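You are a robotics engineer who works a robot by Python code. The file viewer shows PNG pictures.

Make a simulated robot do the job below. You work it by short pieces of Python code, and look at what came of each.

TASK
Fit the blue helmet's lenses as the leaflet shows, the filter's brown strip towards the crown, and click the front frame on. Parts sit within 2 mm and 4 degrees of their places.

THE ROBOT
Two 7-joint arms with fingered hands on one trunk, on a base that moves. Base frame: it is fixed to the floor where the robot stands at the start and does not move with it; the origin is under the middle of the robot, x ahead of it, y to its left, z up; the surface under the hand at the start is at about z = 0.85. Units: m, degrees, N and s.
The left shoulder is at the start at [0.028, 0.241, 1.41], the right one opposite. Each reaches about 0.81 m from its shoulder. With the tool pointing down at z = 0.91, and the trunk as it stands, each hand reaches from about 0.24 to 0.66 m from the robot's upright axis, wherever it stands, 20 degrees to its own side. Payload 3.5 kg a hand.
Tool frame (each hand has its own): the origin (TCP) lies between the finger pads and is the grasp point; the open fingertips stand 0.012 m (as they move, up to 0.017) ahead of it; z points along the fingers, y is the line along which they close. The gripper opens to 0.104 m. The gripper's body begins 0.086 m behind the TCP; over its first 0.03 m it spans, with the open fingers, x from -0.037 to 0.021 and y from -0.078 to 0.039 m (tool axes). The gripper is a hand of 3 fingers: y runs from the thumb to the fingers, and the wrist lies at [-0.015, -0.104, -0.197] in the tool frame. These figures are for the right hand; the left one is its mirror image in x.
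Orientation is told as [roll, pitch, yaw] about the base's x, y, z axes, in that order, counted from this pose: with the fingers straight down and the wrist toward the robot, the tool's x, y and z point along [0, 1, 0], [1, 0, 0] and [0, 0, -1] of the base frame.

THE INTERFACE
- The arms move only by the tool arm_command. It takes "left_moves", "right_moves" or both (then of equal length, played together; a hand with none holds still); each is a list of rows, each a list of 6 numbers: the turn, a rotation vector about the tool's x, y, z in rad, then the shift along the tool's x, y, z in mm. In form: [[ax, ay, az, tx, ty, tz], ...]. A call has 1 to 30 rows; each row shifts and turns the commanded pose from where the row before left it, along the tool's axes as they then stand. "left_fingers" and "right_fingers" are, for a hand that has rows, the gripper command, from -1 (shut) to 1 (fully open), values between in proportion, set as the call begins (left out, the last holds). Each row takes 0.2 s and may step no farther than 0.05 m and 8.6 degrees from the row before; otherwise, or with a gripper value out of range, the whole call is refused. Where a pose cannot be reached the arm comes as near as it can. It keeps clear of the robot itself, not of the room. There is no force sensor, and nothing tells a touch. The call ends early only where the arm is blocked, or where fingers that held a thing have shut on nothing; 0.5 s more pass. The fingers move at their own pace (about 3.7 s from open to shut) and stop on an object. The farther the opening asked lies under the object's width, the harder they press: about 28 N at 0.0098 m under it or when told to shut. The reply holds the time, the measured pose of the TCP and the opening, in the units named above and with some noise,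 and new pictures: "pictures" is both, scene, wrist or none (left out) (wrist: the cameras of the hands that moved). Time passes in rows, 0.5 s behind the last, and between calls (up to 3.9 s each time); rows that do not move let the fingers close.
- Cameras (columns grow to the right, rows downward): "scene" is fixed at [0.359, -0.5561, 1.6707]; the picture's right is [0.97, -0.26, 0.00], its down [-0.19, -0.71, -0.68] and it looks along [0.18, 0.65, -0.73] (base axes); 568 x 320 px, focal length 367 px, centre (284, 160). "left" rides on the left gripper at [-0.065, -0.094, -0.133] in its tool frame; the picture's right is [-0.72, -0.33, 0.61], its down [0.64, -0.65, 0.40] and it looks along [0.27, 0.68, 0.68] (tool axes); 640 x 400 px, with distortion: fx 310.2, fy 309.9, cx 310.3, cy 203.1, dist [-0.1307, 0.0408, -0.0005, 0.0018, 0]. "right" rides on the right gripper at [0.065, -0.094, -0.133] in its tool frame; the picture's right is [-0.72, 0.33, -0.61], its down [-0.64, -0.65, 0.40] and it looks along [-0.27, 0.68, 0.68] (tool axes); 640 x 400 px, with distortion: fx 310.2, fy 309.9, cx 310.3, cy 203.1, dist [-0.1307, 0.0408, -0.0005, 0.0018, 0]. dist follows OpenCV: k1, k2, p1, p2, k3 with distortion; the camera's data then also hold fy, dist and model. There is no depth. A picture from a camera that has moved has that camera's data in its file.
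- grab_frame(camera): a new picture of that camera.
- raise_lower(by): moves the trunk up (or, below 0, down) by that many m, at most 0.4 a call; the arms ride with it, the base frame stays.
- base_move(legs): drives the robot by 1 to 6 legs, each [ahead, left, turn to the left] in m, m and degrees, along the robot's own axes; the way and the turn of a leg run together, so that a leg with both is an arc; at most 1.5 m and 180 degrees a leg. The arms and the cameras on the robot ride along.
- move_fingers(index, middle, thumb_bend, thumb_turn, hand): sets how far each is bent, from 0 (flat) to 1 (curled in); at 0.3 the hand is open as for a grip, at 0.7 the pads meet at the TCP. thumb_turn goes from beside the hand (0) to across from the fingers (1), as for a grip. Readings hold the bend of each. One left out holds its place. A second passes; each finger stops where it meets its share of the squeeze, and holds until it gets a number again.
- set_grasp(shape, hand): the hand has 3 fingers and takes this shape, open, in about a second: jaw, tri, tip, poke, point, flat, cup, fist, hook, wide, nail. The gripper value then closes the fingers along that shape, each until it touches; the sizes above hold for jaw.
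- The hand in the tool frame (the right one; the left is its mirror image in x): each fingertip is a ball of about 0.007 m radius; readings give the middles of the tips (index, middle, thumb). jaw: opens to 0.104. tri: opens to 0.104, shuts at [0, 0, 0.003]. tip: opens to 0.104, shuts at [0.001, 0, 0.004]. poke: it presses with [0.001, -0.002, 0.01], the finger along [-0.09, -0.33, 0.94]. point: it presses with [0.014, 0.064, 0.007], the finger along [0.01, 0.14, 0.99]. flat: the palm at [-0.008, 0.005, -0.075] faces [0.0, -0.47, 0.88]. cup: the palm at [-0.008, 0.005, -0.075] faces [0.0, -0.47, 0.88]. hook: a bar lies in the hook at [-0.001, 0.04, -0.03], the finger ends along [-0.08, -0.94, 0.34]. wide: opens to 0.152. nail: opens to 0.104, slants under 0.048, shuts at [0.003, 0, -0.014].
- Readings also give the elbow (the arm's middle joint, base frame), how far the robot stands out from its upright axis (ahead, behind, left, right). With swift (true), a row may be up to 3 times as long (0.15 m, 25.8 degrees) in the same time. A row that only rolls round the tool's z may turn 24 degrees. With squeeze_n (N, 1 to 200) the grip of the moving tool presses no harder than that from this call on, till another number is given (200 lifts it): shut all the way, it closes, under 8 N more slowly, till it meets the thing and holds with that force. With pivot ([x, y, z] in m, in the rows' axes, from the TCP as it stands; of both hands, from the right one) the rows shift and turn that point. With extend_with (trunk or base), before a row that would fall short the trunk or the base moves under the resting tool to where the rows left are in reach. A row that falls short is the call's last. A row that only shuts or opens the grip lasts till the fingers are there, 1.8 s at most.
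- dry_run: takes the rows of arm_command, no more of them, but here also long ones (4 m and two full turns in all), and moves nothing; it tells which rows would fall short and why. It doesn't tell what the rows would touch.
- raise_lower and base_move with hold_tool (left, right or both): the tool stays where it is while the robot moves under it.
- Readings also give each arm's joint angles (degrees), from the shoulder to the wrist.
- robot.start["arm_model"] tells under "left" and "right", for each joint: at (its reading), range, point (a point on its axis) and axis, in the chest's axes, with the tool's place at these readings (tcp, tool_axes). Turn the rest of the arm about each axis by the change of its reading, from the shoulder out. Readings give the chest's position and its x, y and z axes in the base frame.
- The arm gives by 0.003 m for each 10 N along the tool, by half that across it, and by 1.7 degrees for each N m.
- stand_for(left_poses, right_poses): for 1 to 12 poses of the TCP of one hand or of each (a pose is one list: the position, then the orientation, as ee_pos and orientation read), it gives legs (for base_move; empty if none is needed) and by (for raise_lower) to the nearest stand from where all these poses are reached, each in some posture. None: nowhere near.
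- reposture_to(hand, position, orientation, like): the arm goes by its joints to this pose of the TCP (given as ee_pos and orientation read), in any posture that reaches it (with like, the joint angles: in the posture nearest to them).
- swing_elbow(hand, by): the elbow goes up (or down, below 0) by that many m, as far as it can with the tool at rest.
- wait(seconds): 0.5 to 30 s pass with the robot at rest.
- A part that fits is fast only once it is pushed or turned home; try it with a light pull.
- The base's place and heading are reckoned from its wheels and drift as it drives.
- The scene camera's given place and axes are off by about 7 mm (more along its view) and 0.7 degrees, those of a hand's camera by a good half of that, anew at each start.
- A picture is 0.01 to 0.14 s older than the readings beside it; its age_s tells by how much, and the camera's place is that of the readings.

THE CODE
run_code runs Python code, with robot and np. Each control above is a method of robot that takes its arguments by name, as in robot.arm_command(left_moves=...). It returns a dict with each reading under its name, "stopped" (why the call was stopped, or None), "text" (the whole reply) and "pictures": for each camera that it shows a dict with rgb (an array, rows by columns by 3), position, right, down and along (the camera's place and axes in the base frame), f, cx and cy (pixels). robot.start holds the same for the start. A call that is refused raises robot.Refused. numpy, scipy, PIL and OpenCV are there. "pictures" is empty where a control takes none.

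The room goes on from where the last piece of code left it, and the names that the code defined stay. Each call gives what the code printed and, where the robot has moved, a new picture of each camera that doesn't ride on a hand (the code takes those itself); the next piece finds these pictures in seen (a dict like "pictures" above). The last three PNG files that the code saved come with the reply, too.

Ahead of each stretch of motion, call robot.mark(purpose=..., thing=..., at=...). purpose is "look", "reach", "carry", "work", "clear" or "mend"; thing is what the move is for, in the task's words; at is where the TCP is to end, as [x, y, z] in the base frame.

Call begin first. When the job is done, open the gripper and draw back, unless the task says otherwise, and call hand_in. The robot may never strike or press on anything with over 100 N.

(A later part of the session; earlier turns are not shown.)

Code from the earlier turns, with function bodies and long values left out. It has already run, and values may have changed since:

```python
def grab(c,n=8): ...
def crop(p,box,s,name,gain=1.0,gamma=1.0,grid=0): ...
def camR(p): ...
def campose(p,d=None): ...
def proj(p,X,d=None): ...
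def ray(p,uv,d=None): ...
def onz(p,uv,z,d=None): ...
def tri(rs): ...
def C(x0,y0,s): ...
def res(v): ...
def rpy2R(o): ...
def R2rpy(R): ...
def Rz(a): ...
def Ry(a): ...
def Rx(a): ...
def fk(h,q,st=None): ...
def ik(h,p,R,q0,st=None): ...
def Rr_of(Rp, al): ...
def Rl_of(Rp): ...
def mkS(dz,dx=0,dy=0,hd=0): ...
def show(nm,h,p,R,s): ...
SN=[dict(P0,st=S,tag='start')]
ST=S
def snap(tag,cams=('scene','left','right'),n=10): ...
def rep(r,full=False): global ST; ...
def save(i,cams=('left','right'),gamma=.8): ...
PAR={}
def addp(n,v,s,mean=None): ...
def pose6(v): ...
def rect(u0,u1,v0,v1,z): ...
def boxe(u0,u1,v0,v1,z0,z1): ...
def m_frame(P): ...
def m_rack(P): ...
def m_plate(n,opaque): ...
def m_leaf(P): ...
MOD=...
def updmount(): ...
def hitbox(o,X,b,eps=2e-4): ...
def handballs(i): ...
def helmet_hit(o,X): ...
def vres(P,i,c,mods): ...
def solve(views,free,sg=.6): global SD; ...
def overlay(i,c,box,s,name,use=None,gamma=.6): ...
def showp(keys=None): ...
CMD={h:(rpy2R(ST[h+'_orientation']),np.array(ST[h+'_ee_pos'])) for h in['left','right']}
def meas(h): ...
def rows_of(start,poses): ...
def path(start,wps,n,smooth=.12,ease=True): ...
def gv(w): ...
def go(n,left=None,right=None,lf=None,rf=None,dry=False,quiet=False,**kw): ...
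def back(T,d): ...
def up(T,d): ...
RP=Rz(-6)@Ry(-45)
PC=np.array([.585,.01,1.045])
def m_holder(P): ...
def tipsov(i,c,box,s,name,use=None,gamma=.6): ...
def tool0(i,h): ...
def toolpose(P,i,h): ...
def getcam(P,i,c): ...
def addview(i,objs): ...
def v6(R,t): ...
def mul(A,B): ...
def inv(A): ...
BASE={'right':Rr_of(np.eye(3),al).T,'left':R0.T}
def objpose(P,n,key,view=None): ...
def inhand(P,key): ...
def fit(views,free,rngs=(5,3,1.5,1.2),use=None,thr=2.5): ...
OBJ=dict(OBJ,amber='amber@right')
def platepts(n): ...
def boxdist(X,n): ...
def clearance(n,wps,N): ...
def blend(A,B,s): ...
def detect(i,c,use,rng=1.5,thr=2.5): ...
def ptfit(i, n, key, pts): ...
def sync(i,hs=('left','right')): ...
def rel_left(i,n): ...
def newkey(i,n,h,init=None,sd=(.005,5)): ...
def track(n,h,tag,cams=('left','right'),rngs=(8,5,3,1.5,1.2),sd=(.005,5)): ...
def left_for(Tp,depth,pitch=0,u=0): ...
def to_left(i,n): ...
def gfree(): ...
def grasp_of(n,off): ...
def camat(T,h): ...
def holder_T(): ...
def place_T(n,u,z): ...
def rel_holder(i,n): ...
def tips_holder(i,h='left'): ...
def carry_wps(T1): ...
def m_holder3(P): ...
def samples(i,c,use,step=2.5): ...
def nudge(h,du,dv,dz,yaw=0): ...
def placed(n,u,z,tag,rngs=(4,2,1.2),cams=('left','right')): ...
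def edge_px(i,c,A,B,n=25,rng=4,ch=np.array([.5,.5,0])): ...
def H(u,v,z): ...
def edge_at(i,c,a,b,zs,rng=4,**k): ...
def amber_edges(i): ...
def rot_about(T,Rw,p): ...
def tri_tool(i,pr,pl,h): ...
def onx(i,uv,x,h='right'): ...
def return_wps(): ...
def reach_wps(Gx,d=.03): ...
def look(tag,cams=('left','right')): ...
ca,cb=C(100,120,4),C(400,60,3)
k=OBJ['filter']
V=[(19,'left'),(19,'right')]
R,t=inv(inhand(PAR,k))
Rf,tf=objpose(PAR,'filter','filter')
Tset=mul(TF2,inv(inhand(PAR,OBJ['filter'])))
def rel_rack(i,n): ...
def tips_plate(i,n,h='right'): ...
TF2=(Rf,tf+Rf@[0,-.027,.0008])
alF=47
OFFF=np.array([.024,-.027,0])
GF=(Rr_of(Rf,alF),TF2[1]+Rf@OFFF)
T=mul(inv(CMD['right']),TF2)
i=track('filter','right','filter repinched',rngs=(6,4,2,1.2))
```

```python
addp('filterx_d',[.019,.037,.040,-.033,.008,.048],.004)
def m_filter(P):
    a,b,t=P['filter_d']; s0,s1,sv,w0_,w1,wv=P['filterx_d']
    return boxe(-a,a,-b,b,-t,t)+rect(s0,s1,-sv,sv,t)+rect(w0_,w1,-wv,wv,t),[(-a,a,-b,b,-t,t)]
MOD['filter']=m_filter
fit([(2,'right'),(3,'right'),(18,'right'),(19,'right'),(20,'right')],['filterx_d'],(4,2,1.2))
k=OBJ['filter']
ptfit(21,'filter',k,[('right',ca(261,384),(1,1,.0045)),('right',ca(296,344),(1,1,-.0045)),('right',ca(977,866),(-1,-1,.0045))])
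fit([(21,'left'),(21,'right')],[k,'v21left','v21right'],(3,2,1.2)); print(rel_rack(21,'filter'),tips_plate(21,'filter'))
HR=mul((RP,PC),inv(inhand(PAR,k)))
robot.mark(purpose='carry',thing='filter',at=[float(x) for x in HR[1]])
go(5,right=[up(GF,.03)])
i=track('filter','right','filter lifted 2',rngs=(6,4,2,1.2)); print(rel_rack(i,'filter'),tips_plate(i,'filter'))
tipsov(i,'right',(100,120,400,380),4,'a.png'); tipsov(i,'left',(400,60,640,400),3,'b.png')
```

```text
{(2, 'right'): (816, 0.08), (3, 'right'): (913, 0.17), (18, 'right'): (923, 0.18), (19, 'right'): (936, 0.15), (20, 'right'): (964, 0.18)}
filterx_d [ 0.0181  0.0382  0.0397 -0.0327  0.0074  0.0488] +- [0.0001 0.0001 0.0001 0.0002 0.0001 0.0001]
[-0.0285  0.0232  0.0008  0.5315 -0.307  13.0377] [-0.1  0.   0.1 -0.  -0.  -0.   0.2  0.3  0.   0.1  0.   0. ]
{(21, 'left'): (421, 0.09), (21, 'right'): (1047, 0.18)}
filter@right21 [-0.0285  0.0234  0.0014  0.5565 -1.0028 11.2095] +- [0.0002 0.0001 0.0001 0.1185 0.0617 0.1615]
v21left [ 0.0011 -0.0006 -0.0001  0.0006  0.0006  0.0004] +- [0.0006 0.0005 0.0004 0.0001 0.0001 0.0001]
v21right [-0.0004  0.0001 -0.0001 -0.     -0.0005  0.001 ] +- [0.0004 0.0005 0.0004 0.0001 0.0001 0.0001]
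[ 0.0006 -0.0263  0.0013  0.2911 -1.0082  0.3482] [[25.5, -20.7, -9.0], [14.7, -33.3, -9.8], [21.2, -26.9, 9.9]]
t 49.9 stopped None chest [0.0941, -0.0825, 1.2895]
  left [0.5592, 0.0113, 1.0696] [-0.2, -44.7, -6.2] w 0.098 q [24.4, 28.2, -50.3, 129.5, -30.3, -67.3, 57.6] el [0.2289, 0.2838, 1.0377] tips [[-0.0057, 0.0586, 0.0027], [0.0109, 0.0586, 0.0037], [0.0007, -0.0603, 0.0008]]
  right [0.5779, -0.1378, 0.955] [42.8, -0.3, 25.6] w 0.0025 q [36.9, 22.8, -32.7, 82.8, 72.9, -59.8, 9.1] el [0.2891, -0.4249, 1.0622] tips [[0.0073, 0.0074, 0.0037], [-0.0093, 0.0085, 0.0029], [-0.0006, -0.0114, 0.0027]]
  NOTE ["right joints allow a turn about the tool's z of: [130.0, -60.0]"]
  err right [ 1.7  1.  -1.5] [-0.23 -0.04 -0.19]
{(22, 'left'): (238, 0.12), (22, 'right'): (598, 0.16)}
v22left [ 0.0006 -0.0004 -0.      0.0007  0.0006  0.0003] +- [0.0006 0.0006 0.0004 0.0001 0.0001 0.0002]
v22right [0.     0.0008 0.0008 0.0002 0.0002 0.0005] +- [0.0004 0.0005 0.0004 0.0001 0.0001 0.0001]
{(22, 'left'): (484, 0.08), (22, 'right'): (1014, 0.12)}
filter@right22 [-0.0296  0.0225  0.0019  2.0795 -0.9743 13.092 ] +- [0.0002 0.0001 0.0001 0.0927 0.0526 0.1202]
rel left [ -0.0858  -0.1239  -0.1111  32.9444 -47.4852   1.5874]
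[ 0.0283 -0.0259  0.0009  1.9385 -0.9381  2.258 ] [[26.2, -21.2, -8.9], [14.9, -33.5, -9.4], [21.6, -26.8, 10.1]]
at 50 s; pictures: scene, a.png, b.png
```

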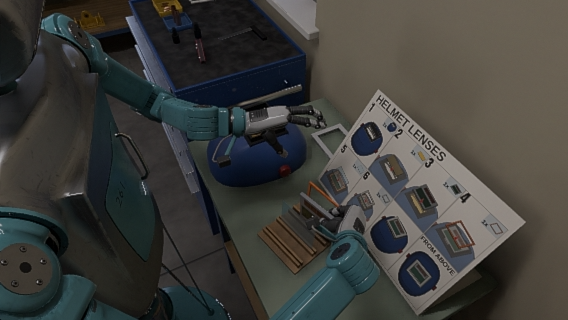

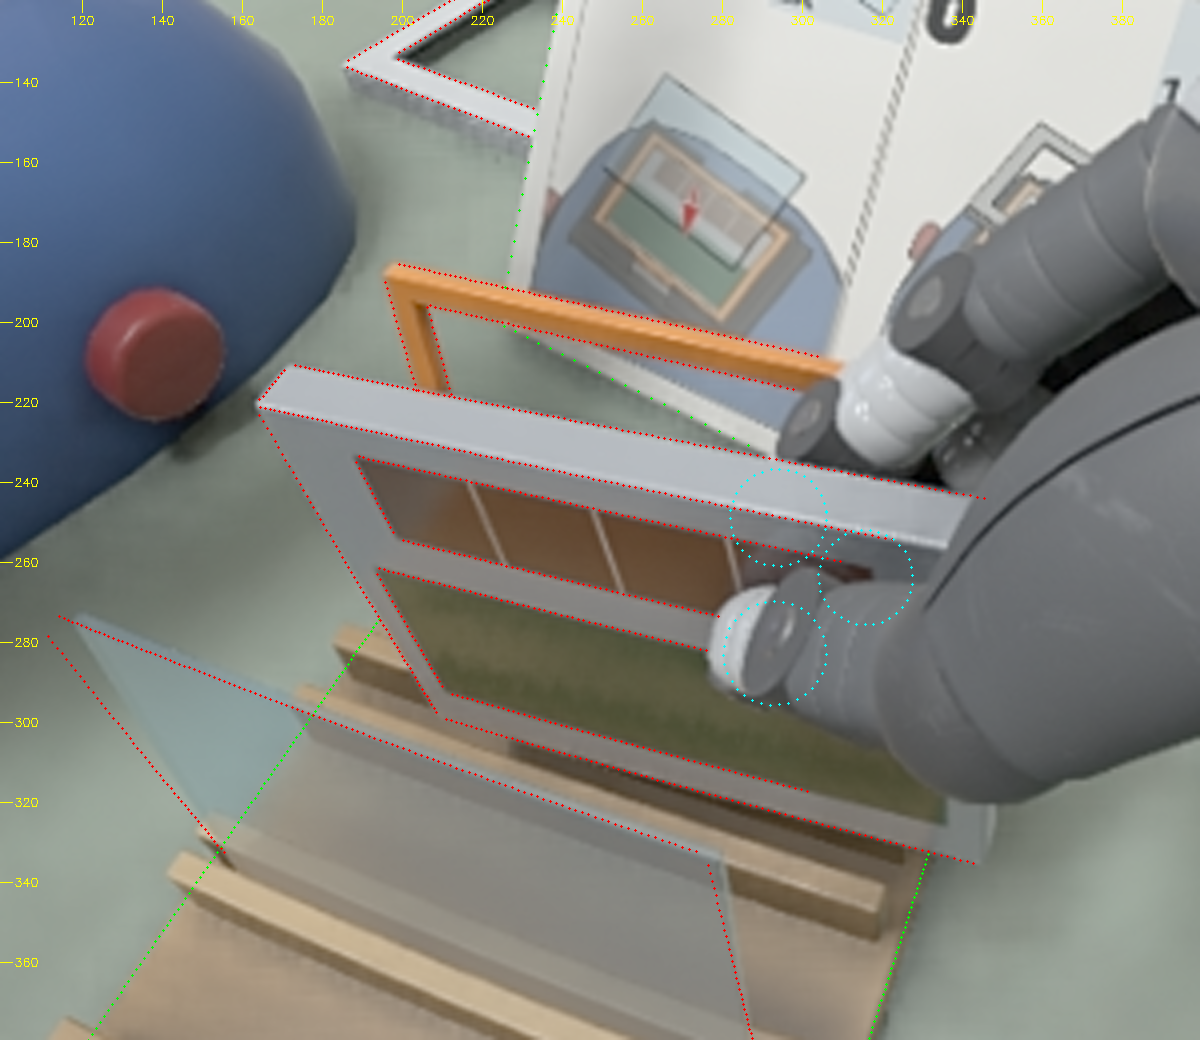

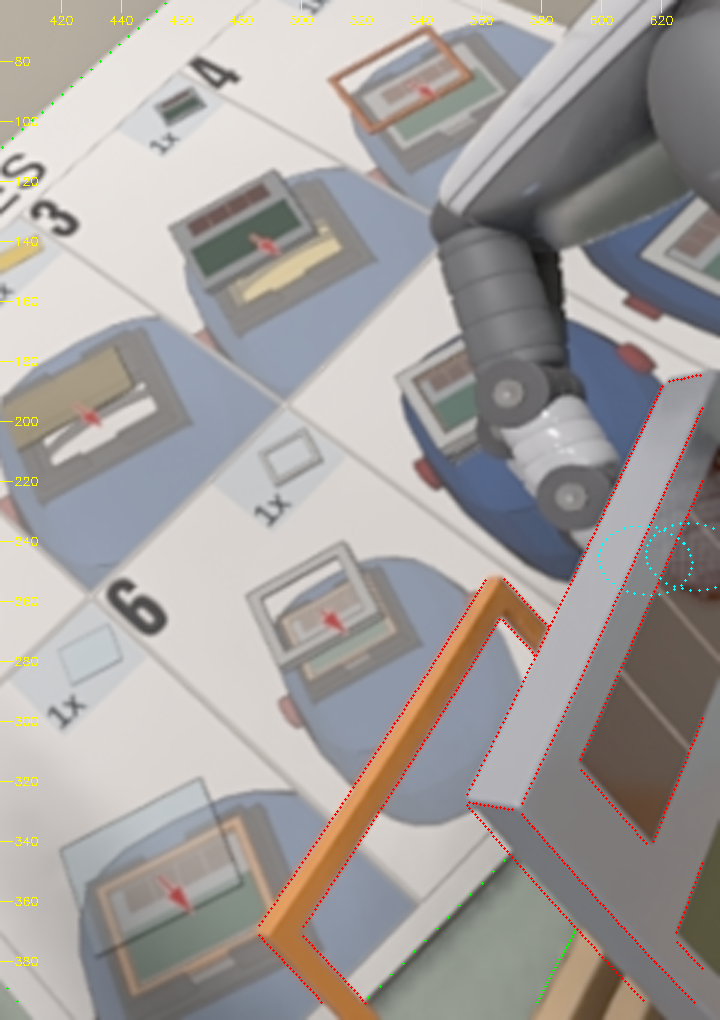

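```python
def ho_wps(n):
    HR=mul((RP,PC),inv(inhand(PAR,OBJ[n]))); T0=CMD['right']; c=mul(T0,inhand(PAR,OBJ[n]))[1]
    return [(blend(T0,HR,.12),T0[1]+[0,0,1.01-c[2]]),(blend(T0,HR,.9),HR[1]+[.004,-.06,-.008]),HR]
sync(22,['right']); wps=ho_wps('filter'); clearance('filter',wps,14); txt=go(14,right=wps,dry=True); print(txt)
```

```text
[[ 85.  79.  75.  73.  71.  65.  53.  36.  29.  29.  29.  28.  26.  25.]
 [ 37.  38.  38.  37.  36.  38.  41.  47.  55.  63.  71.  76.  80.  83.]
 [ 44.  45.  48.  49.  49.  48.  45.  47.  51.  56.  61.  64.  67.  69.]
 [ 88.  95. 104. 114. 124. 133. 141. 142. 132. 122. 117. 114. 112. 111.]]
every row is in reach
right fingertips at the last pose, as now bent (base frame): [[0.607, -0.014, 1.057], [0.598, -0.026, 1.049], [0.591, -0.017, 1.067]]
at 50 s; pictures: scene
```

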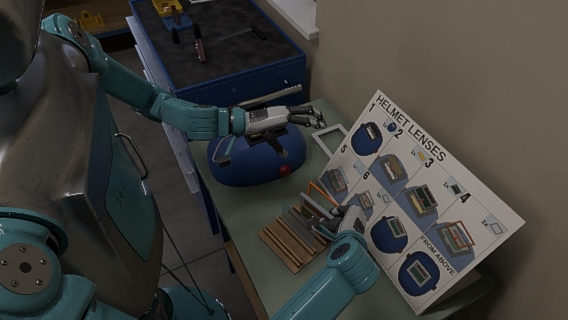

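```python
go(14,right=wps)
i=track('filter','right','HO filter',rngs=(10,7,4,2,1.2),sd=(.01,10)); print(tips_plate(i,'filter'))
tipsov(i,'right',(100,120,400,390),4,'a.png'); tipsov(i,'left',(240,120,520,400),4,'b.png')
```

```text
Traceback (most recent call last):
  File "code47", line 2, in <module>
    go(14,right=wps)
    ~~^^^^^^^^^^^^^^
  File "code15", line 29, in go
    r=robot.arm_command(**a,**kw); CMD.update(ends); rep(r)
Refused: row 7 steps farther than a row can; nothing moved
at 50 s; pictures: scene
```

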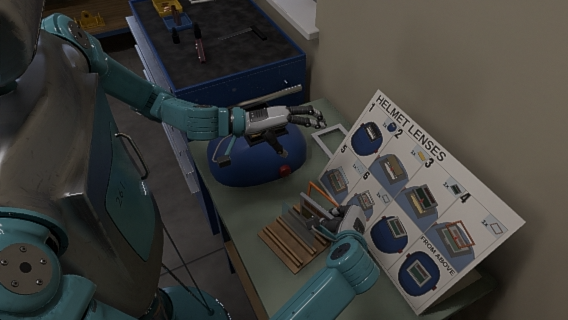

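```python
_go=go
def go(n,left=None,right=None,**kw):
    while True:
        m=max([np.degrees(np.linalg.norm(np.array(rows_of(CMD[h],path(CMD[h],w,n)))[:,:3],axis=1)).max() for h,w in(('left',left),('right',right)) if w]+[0])
        if m<8: break
        n+=1
    return _go(n,left=left,right=right,**kw)
go(16,right=wps)
i=track('filter','right','HO filter',rngs=(10,7,4,2,1.2),sd=(.01,10)); print(tips_plate(i,'filter'))
tipsov(i,'right',(100,120,400,390),4,'a.png'); tipsov(i,'left',(240,120,520,400),4,'b.png')
```

```text
t 54.1 stopped None chest [0.0939, -0.0826, 1.2904]
  left [0.5592, 0.0112, 1.0696] [-0.2, -44.7, -6.2] w 0.098 q [24.3, 28.3, -50.3, 129.4, -30.4, -67.1, 57.8] el [0.2275, 0.2815, 1.0362] tips [[-0.0057, 0.0586, 0.0027], [0.0109, 0.0586, 0.0037], [0.0007, -0.0603, 0.0008]]
  right [0.5999, -0.0215, 1.0627] [42.8, 46.0, -9.0] w 0.0008 q [61.7, 3.2, -40.5, 67.9, 59.7, -87.0, 80.8] el [0.3809, -0.3219, 1.1446] tips [[0.0074, 0.0073, 0.0039], [-0.011, 0.0088, 0.0033], [-0.0002, -0.0097, 0.0023]]
  NOTE ["right joints allow a turn about the tool's z of: [40.0, -100.0]"]
  err right [ 0.4 -1.1  1.8] [-0.11  0.08  0.12]
{(23, 'left'): (308, 0.12), (23, 'right'): (344, 0.12)}
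v23left [ 0.0007 -0.0011 -0.0001  0.0008  0.0006  0.0002] +- [0.0006 0.0005 0.0004 0.0002 0.0001 0.0001]
v23right [ 0.0006  0.0002  0.     -0.0004  0.0004 -0.0003] +- [0.0005 0.0005 0.0005 0.0002 0.0001 0.0001]
{(23, 'left'): (718, 0.18), (23, 'right'): (645, 0.13)}
filter@right23 [-0.0294  0.0231  0.0023  2.8213 -0.6816 12.929 ] +- [0.0002 0.0002 0.0001 0.0738 0.0593 0.0709]
rel left [ 0.0015  0.0005 -0.0349  1.0172  0.3578  0.2901]
[[25.8, -21.6, -8.8], [13.2, -35.1, -9.5], [21.8, -27.2, 8.5]]
at 54 s; pictures: scene, a.png, b.png
```

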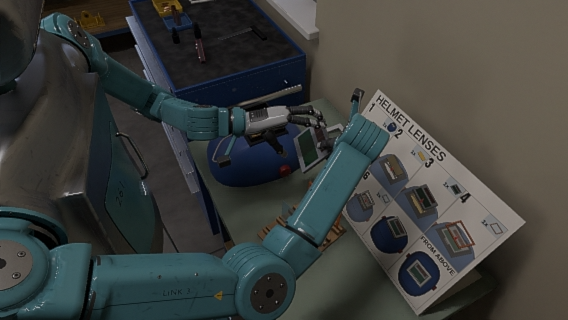

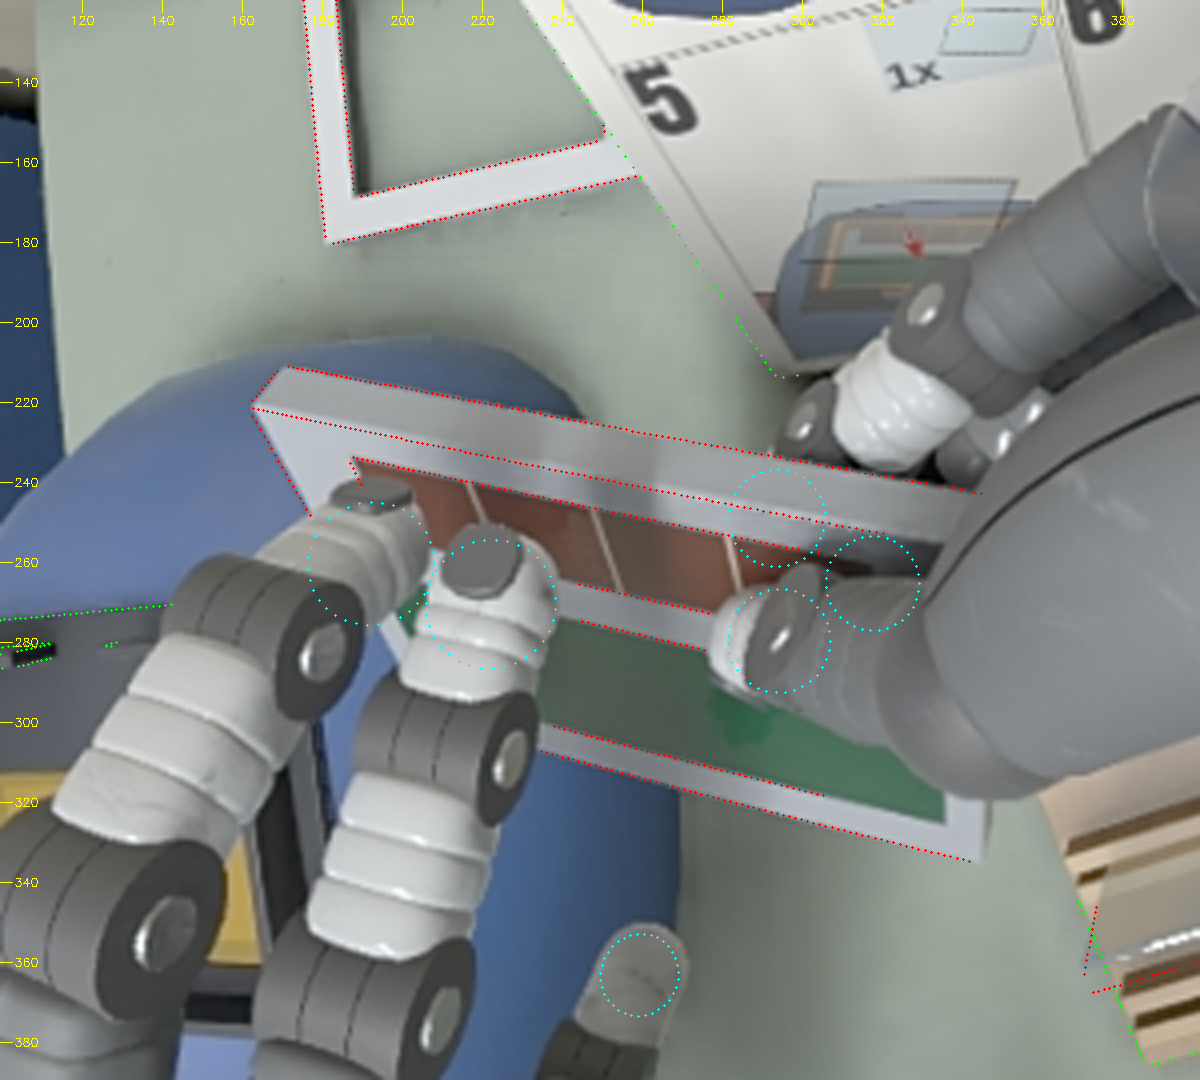

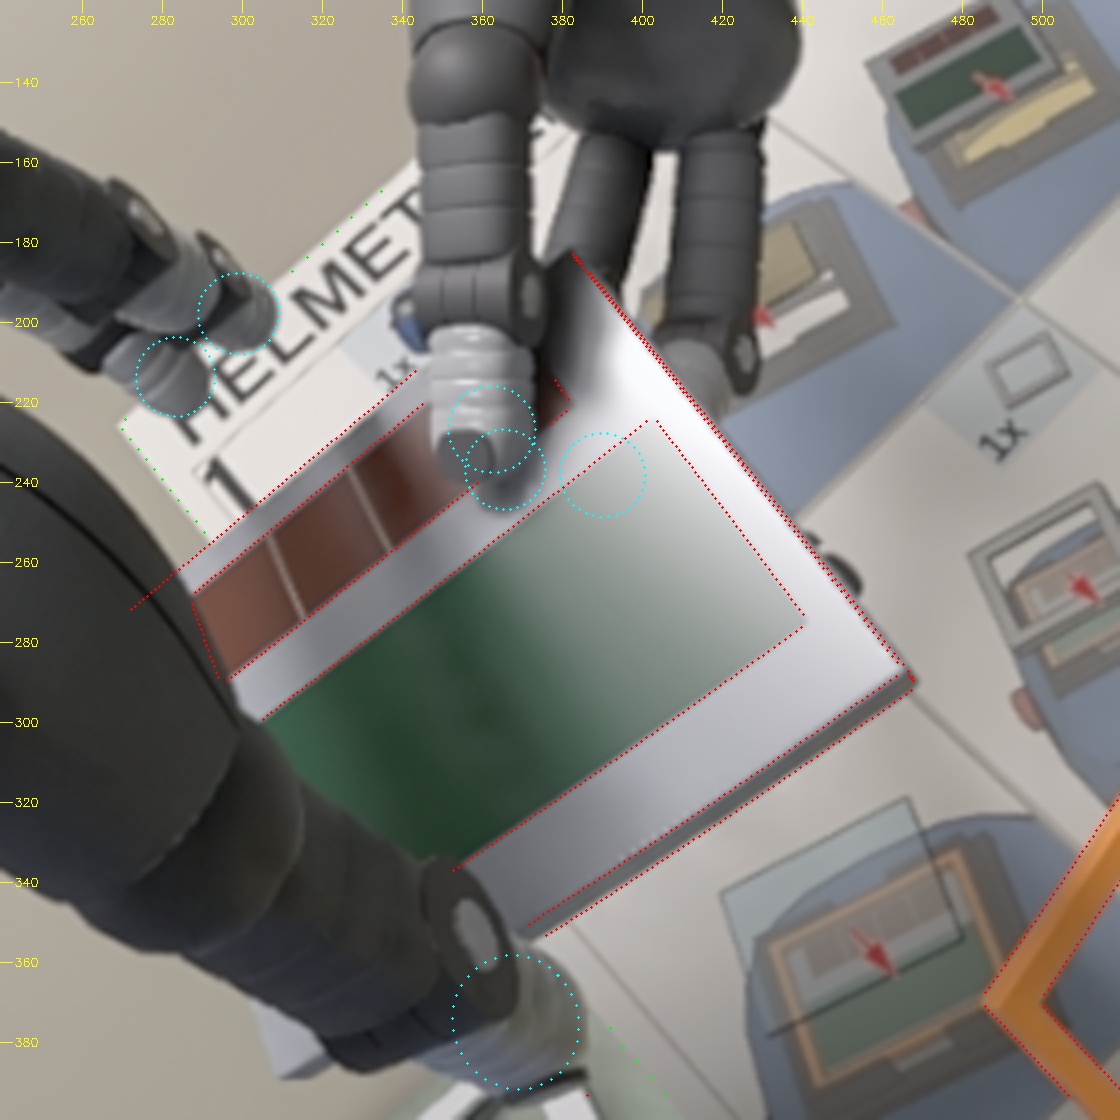

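```python
sync(23)
def left_for(Tp,depth,pitch=0,u=0): return mul(Tp,inv((BASE['left']@Ry(pitch),np.array([.0026,u,depth]))))
TL=left_for(objpose(PAR,'filter',OBJ['filter'],23),.005,1.2,-.0005)
print(go(5,left=[TL],dry=True))
robot.mark(purpose='reach',thing='filter',at=[float(x) for x in TL[1]])
go(5,left=[back(TL,.018),TL])
i=track('filter','right','HO filter in',rngs=(4,2,1.2)); print(tips_plate(i,'filter','left'))
tipsov(i,'right',(100,120,400,390),4,'a.png'); tipsov(i,'left',(240,120,520,400),4,'b.png')
```

```text
every row is in reach
left fingertips at the last pose, as now bent (base frame): [[0.625, -0.004, 1.09], [0.628, 0.013, 1.089], [0.542, 0.011, 1.006]]
t 55.7 stopped None chest [0.0943, -0.0817, 1.2891]
  left [0.5814, 0.0048, 1.0498] [0.8, -45.6, -6.2] w 0.098 q [25.4, 26.1, -51.5, 122.4, -33.8, -63.6, 60.7] el [0.2359, 0.2712, 1.0327] tips [[-0.0057, 0.0586, 0.0027], [0.0109, 0.0586, 0.0037], [0.0007, -0.0603, 0.0008]]
  right [0.6, -0.0212, 1.0622] [42.7, 46.1, -9.0] w 0.002 q [61.8, 3.2, -40.5, 68.1, 59.8, -87.1, 80.9] el [0.381, -0.3203, 1.1466] tips [[0.0062, 0.0078, 0.0052], [-0.0108, 0.0082, 0.0038], [0.0008, -0.0101, 0.0036]]
  NOTE ["left joints allow a turn about the tool's z of: [320.0, -60.0]"]
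  err left [-0.3 -2.2 -0.5] [ 0.12  0.12 -0.27]
{(24, 'left'): (310, 0.12), (24, 'right'): (439, 0.13)}
v24left [ 0.0005 -0.0011 -0.0004  0.0004  0.0008  0.0003] +- [0.0006 0.0004 0.0004 0.0002 0.0001 0.0001]
v24right [ 0.0007 -0.     -0.0006 -0.0002  0.0006 -0.0003] +- [0.0005 0.0005 0.0005 0.0002 0.0001 0.0001]
{(24, 'left'): (675, 0.16), (24, 'right'): (596, 0.2)}
filter@right24 [-0.0289  0.0222  0.002   0.417   2.1389 12.7657] +- [0.0002 0.0001 0.0001 0.0949 0.0797 0.0717]
rel left [-0.0011  0.0038 -0.0059 -2.4614  4.0201 -0.1541]
[[59.3, -9.6, 6.9], [59.4, 7.0, 6.6], [-59.4, -3.3, 0.8]]
at 56 s; pictures: scene, a.png, b.png
```

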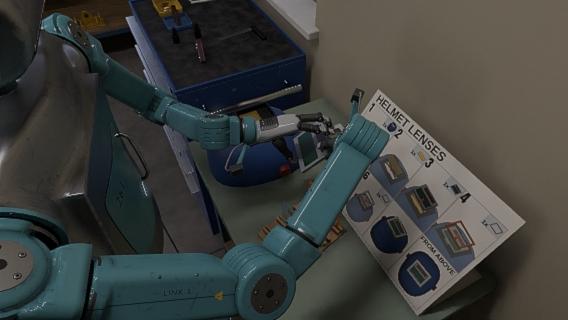

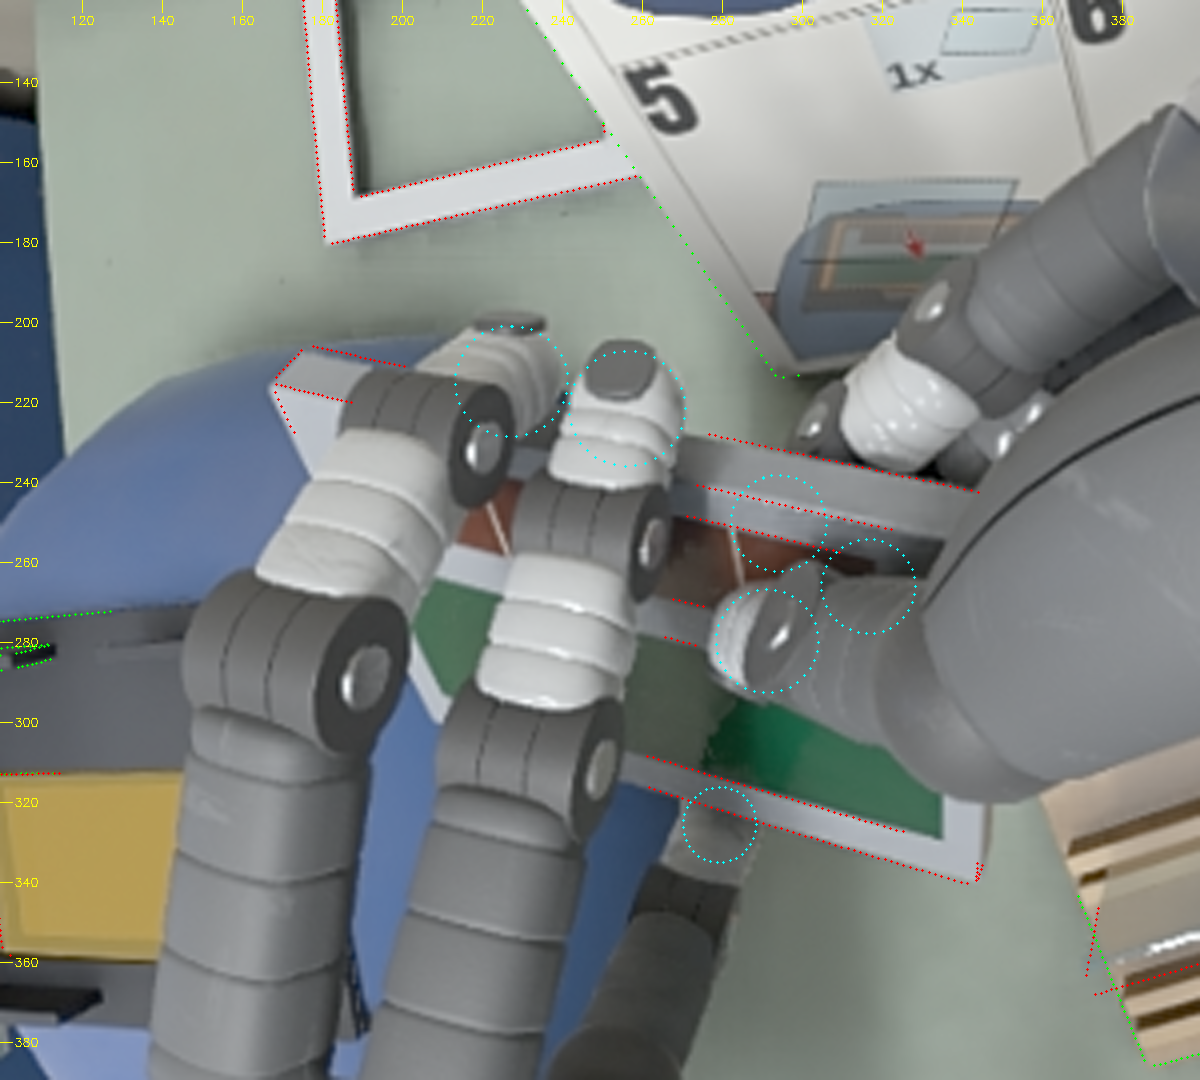

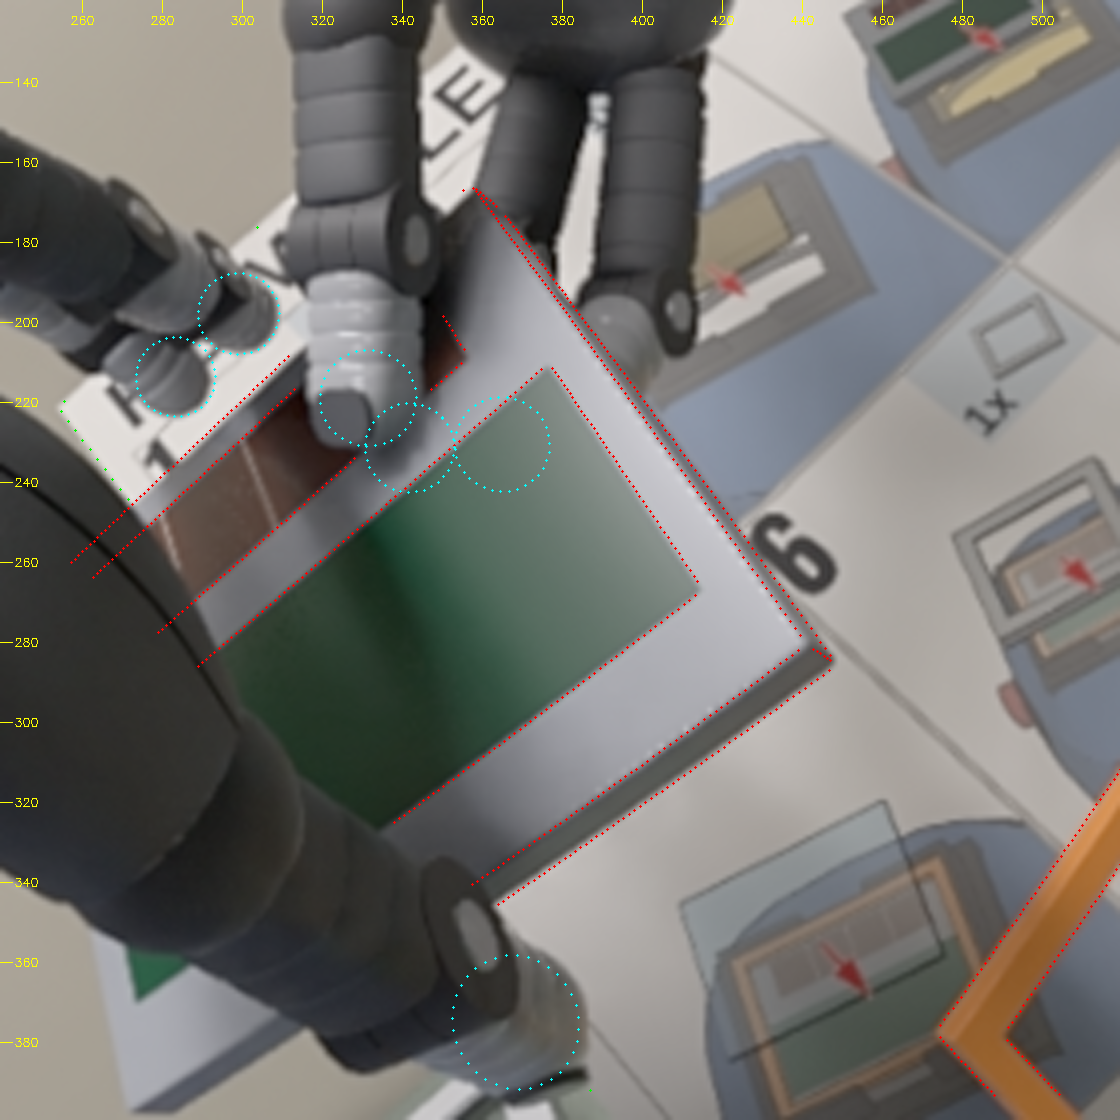

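```python
sync(24,['left'])
TL=left_for(objpose(PAR,'filter',OBJ['filter'],24),.0042,1.2,-.0005); TL=(blend(CMD['left'],TL,.7),TL[1])
go(2,left=[TL])
go(1,lf=-1,squeeze_n=12)
i=track('filter','right','HO filter closed',rngs=(4,2,1.2)); print(tips_plate(i,'filter','left'))
tipsov(i,'right',(100,120,400,390),4,'a.png'); tipsov(i,'left',(240,120,520,400),4,'b.png')
```

```text
t 56.5 stopped None chest [0.0942, -0.0818, 1.2892]
  left [0.5825, 0.0066, 1.0488] [-1.1, -43.5, -5.6] w 0.098 q [26.2, 27.1, -50.4, 122.8, -29.3, -63.3, 60.2] el [0.2372, 0.2772, 1.0385] tips [[-0.0057, 0.0586, 0.0027], [0.0109, 0.0586, 0.0037], [0.0007, -0.0603, 0.0008]]
  right [0.5999, -0.0213, 1.0623] [42.8, 46.0, -9.0] w 0.002 q [61.8, 3.2, -40.5, 68.1, 59.8, -87.1, 80.9] el [0.381, -0.3203, 1.1466] tips [[0.0062, 0.0078, 0.0052], [-0.0108, 0.0082, 0.0038], [0.0008, -0.0101, 0.0036]]
  NOTE ["left joints allow a turn about the tool's z of: [310.0, -60.0]"]
  err left [-0.1  0.1 -0.3] [-0.17  0.27  0.35]
t 57.9 stopped None chest [0.0942, -0.0818, 1.2892]
  left [0.5823, 0.0063, 1.0486] [-1.2, -43.6, -5.7] w 0.0837 q [26.1, 27.1, -50.4, 122.8, -29.3, -63.2, 60.3] el [0.2372, 0.2772, 1.0385] tips [[-0.0054, 0.0505, 0.0043], [0.0099, 0.0508, 0.0045], [0.0007, -0.0498, 0.0031]]
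  right [0.6004, -0.0216, 1.0627] [42.9, 45.9, -9.0] w 0.002 q [61.9, 3.3, -40.4, 68.0, 59.8, -87.0, 80.8] el [0.3805, -0.3203, 1.1423] tips [[0.0064, 0.0068, 0.0048], [-0.0108, 0.0082, 0.0038], [0.0008, -0.0101, 0.0036]]
  NOTE ["left joints allow a turn about the tool's z of: [310.0, -60.0]"]
  err left [-0.3 -0.2 -0.5] [-0.25  0.18  0.18]
{(25, 'left'): (341, 0.12), (25, 'right'): (423, 0.14)}
v25left [ 0.0009 -0.0007 -0.0006  0.0007  0.0004  0.0001] +- [0.0005 0.0005 0.0004 0.0001 0.0001 0.0001]
v25right [ 0.0006  0.0008 -0.0002 -0.0006  0.0004 -0.0002] +- [0.0005 0.0005 0.0005 0.0002 0.0001 0.0001]
{(25, 'left'): (673, 0.18), (25, 'right'): (588, 0.17)}
filter@right25 [-0.0284  0.023   0.0023  0.6128  1.9497 12.0524] +- [0.0002 0.0001 0.0001 0.0929 0.0827 0.0768]
rel left [ 0.0002  0.002  -0.0037 -0.5299  1.785  -1.1613]
[[50.5, -6.4, 0.9], [50.5, 8.9, 0.8], [-49.9, -2.3, -1.0]]
at 58 s; pictures: scene, a.png, b.png
```

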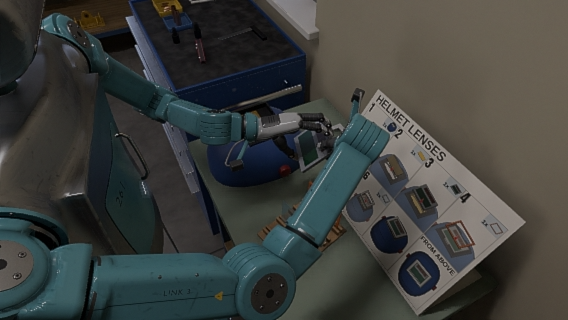

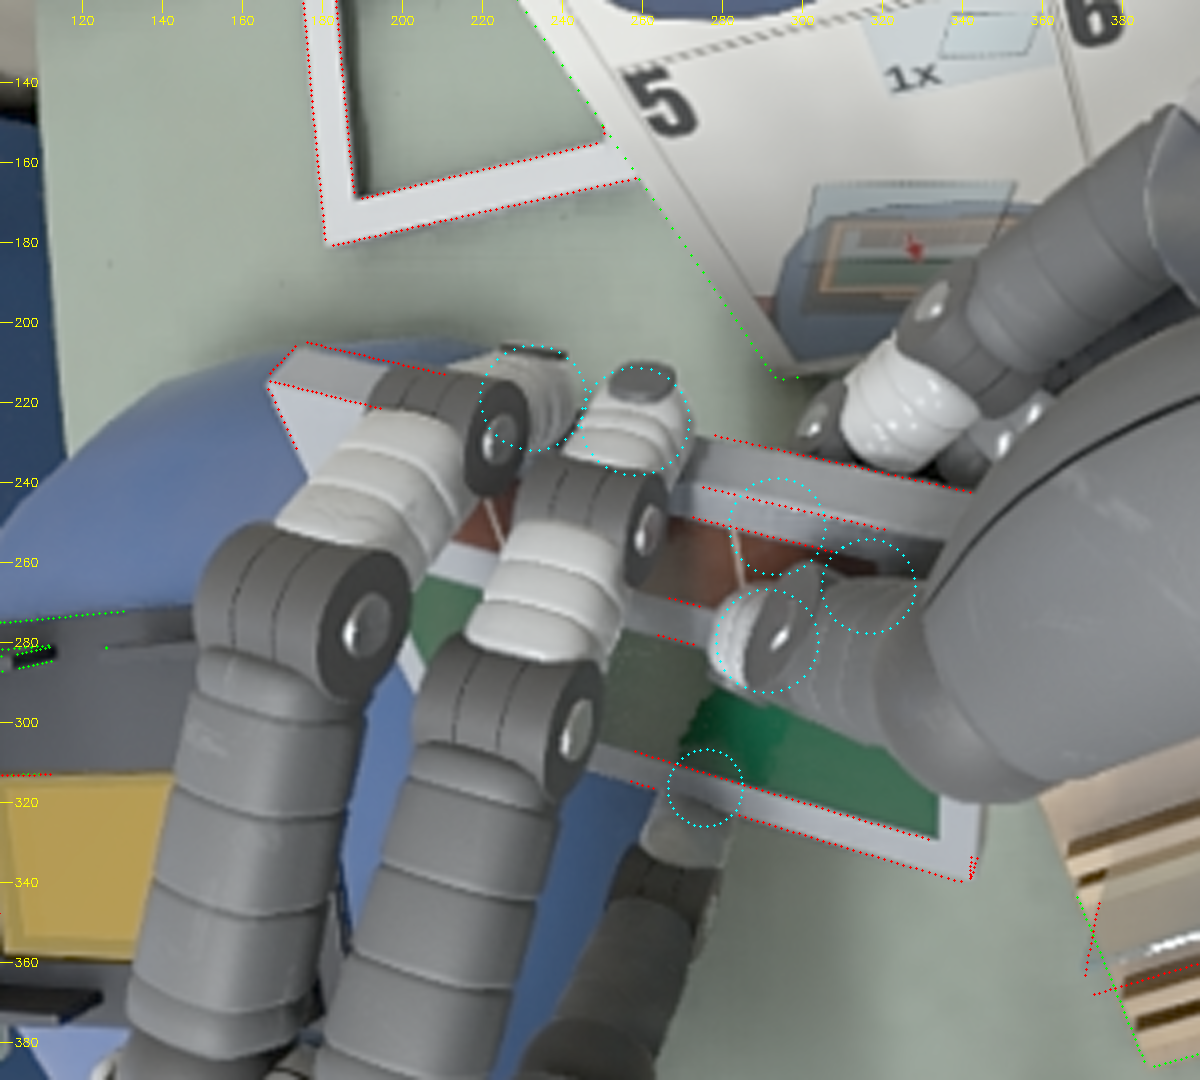

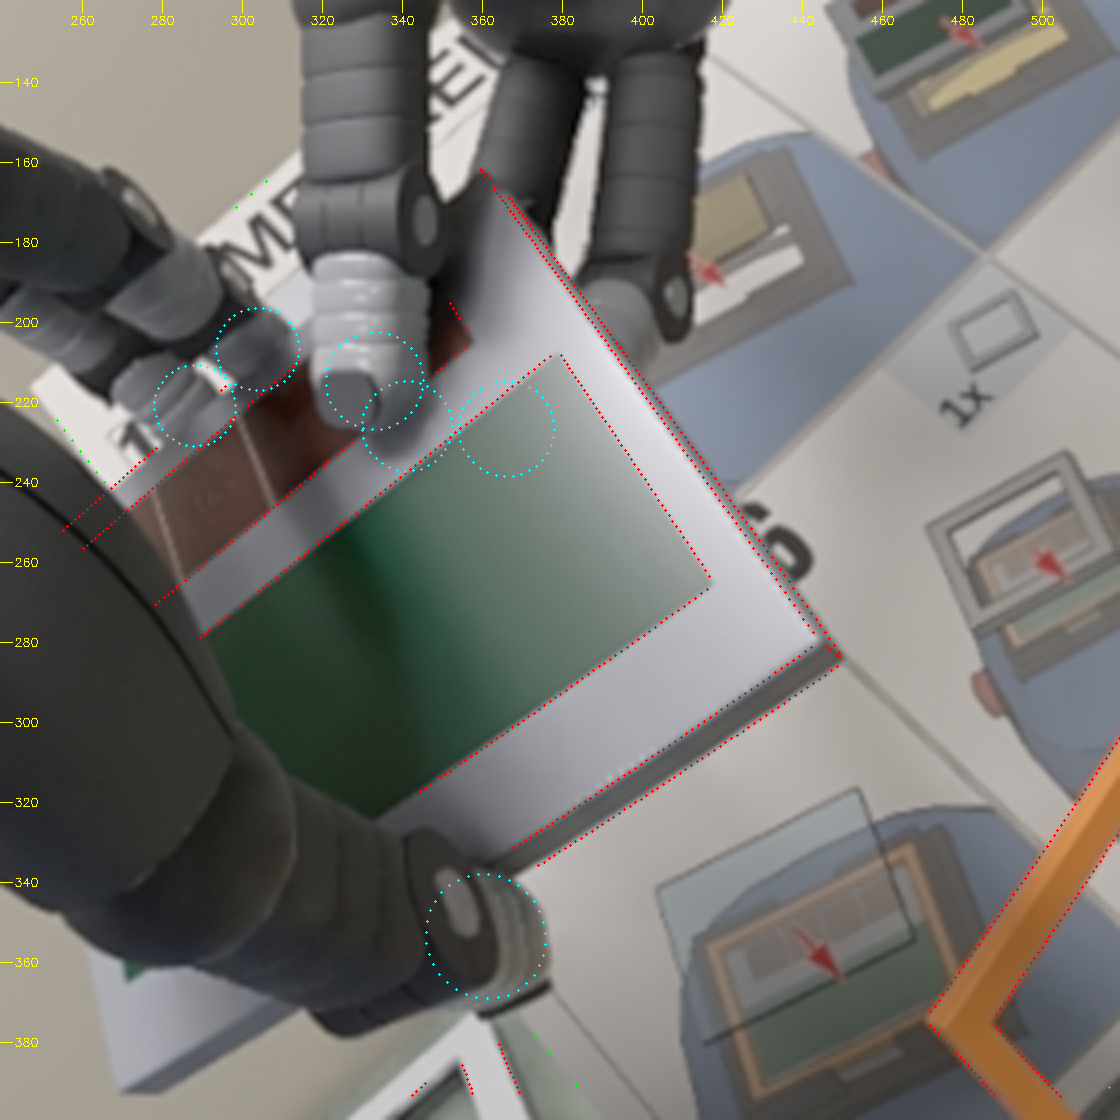

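```python
robot.mark(purpose='clear',thing='filter',at=[float(x) for x in CMD['right'][1]])
to_left(25,'filter')
go(1,rf=gv(.024))
i=track('filter','left','filter released by right',rngs=(6,4,2,1.2)); print(tips_plate(i,'filter','left'),tips_plate(i,'filter'))
tipsov(i,'right',(100,120,400,390),4,'a.png'); tipsov(i,'left',(240,120,520,400),4,'b.png')
```

```text
t 59.3 stopped None chest [0.0942, -0.0818, 1.2892]
  left [0.5828, 0.0065, 1.0487] [-1.3, -43.6, -5.7] w 0.0838 q [26.2, 27.1, -50.4, 122.7, -29.3, -63.2, 60.3] el [0.2372, 0.2772, 1.0385] tips [[-0.0054, 0.0505, 0.0043], [0.0111, 0.0504, 0.0039], [0.0007, -0.0498, 0.0031]]
  right [0.5998, -0.0213, 1.0625] [42.9, 46.2, -8.8] w 0.0254 q [61.8, 3.2, -40.4, 68.1, 59.8, -87.1, 80.9] el [0.3842, -0.3211, 1.1453] tips [[0.0057, 0.0197, 0.0041], [-0.0115, 0.0188, 0.0041], [0.0004, -0.0207, 0.0031]]
  NOTE ["right joints allow a turn about the tool's z of: [40.0, -100.0]"]
  err right [0.  0.2 0.7] [ 0.17  0.07 -0.  ]
{(26, 'left'): (336, 0.12), (26, 'right'): (410, 0.13)}
v26left [ 0.0011 -0.0009  0.0001  0.0008  0.0005  0.0001] +- [0.0006 0.0005 0.0004 0.0001 0.0001 0.0001]
v26right [ 0.0002 -0.0003 -0.0006 -0.      0.0005 -0.0003] +- [0.0005 0.0005 0.0005 0.0002 0.0001 0.0001]
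{(26, 'left'): (686, 0.14), (26, 'right'): (543, 0.17)}
filter@left26 [-0.0002  0.0022 -0.0034  1.0237  2.5402 -0.8413] +- [0.0001 0.     0.0002 0.0873 0.1426 0.0594]
rel left [-0.0002  0.0022 -0.0034  1.0237  2.5402 -0.8413]
[[50.8, -6.8, 1.5], [50.4, 9.7, 1.6], [-49.5, -2.3, -1.9]] [[24.4, -22.3, -19.7], [12.3, -34.6, -18.9], [19.5, -25.4, 20.7]]
at 59 s; pictures: scene, a.png, b.png
```

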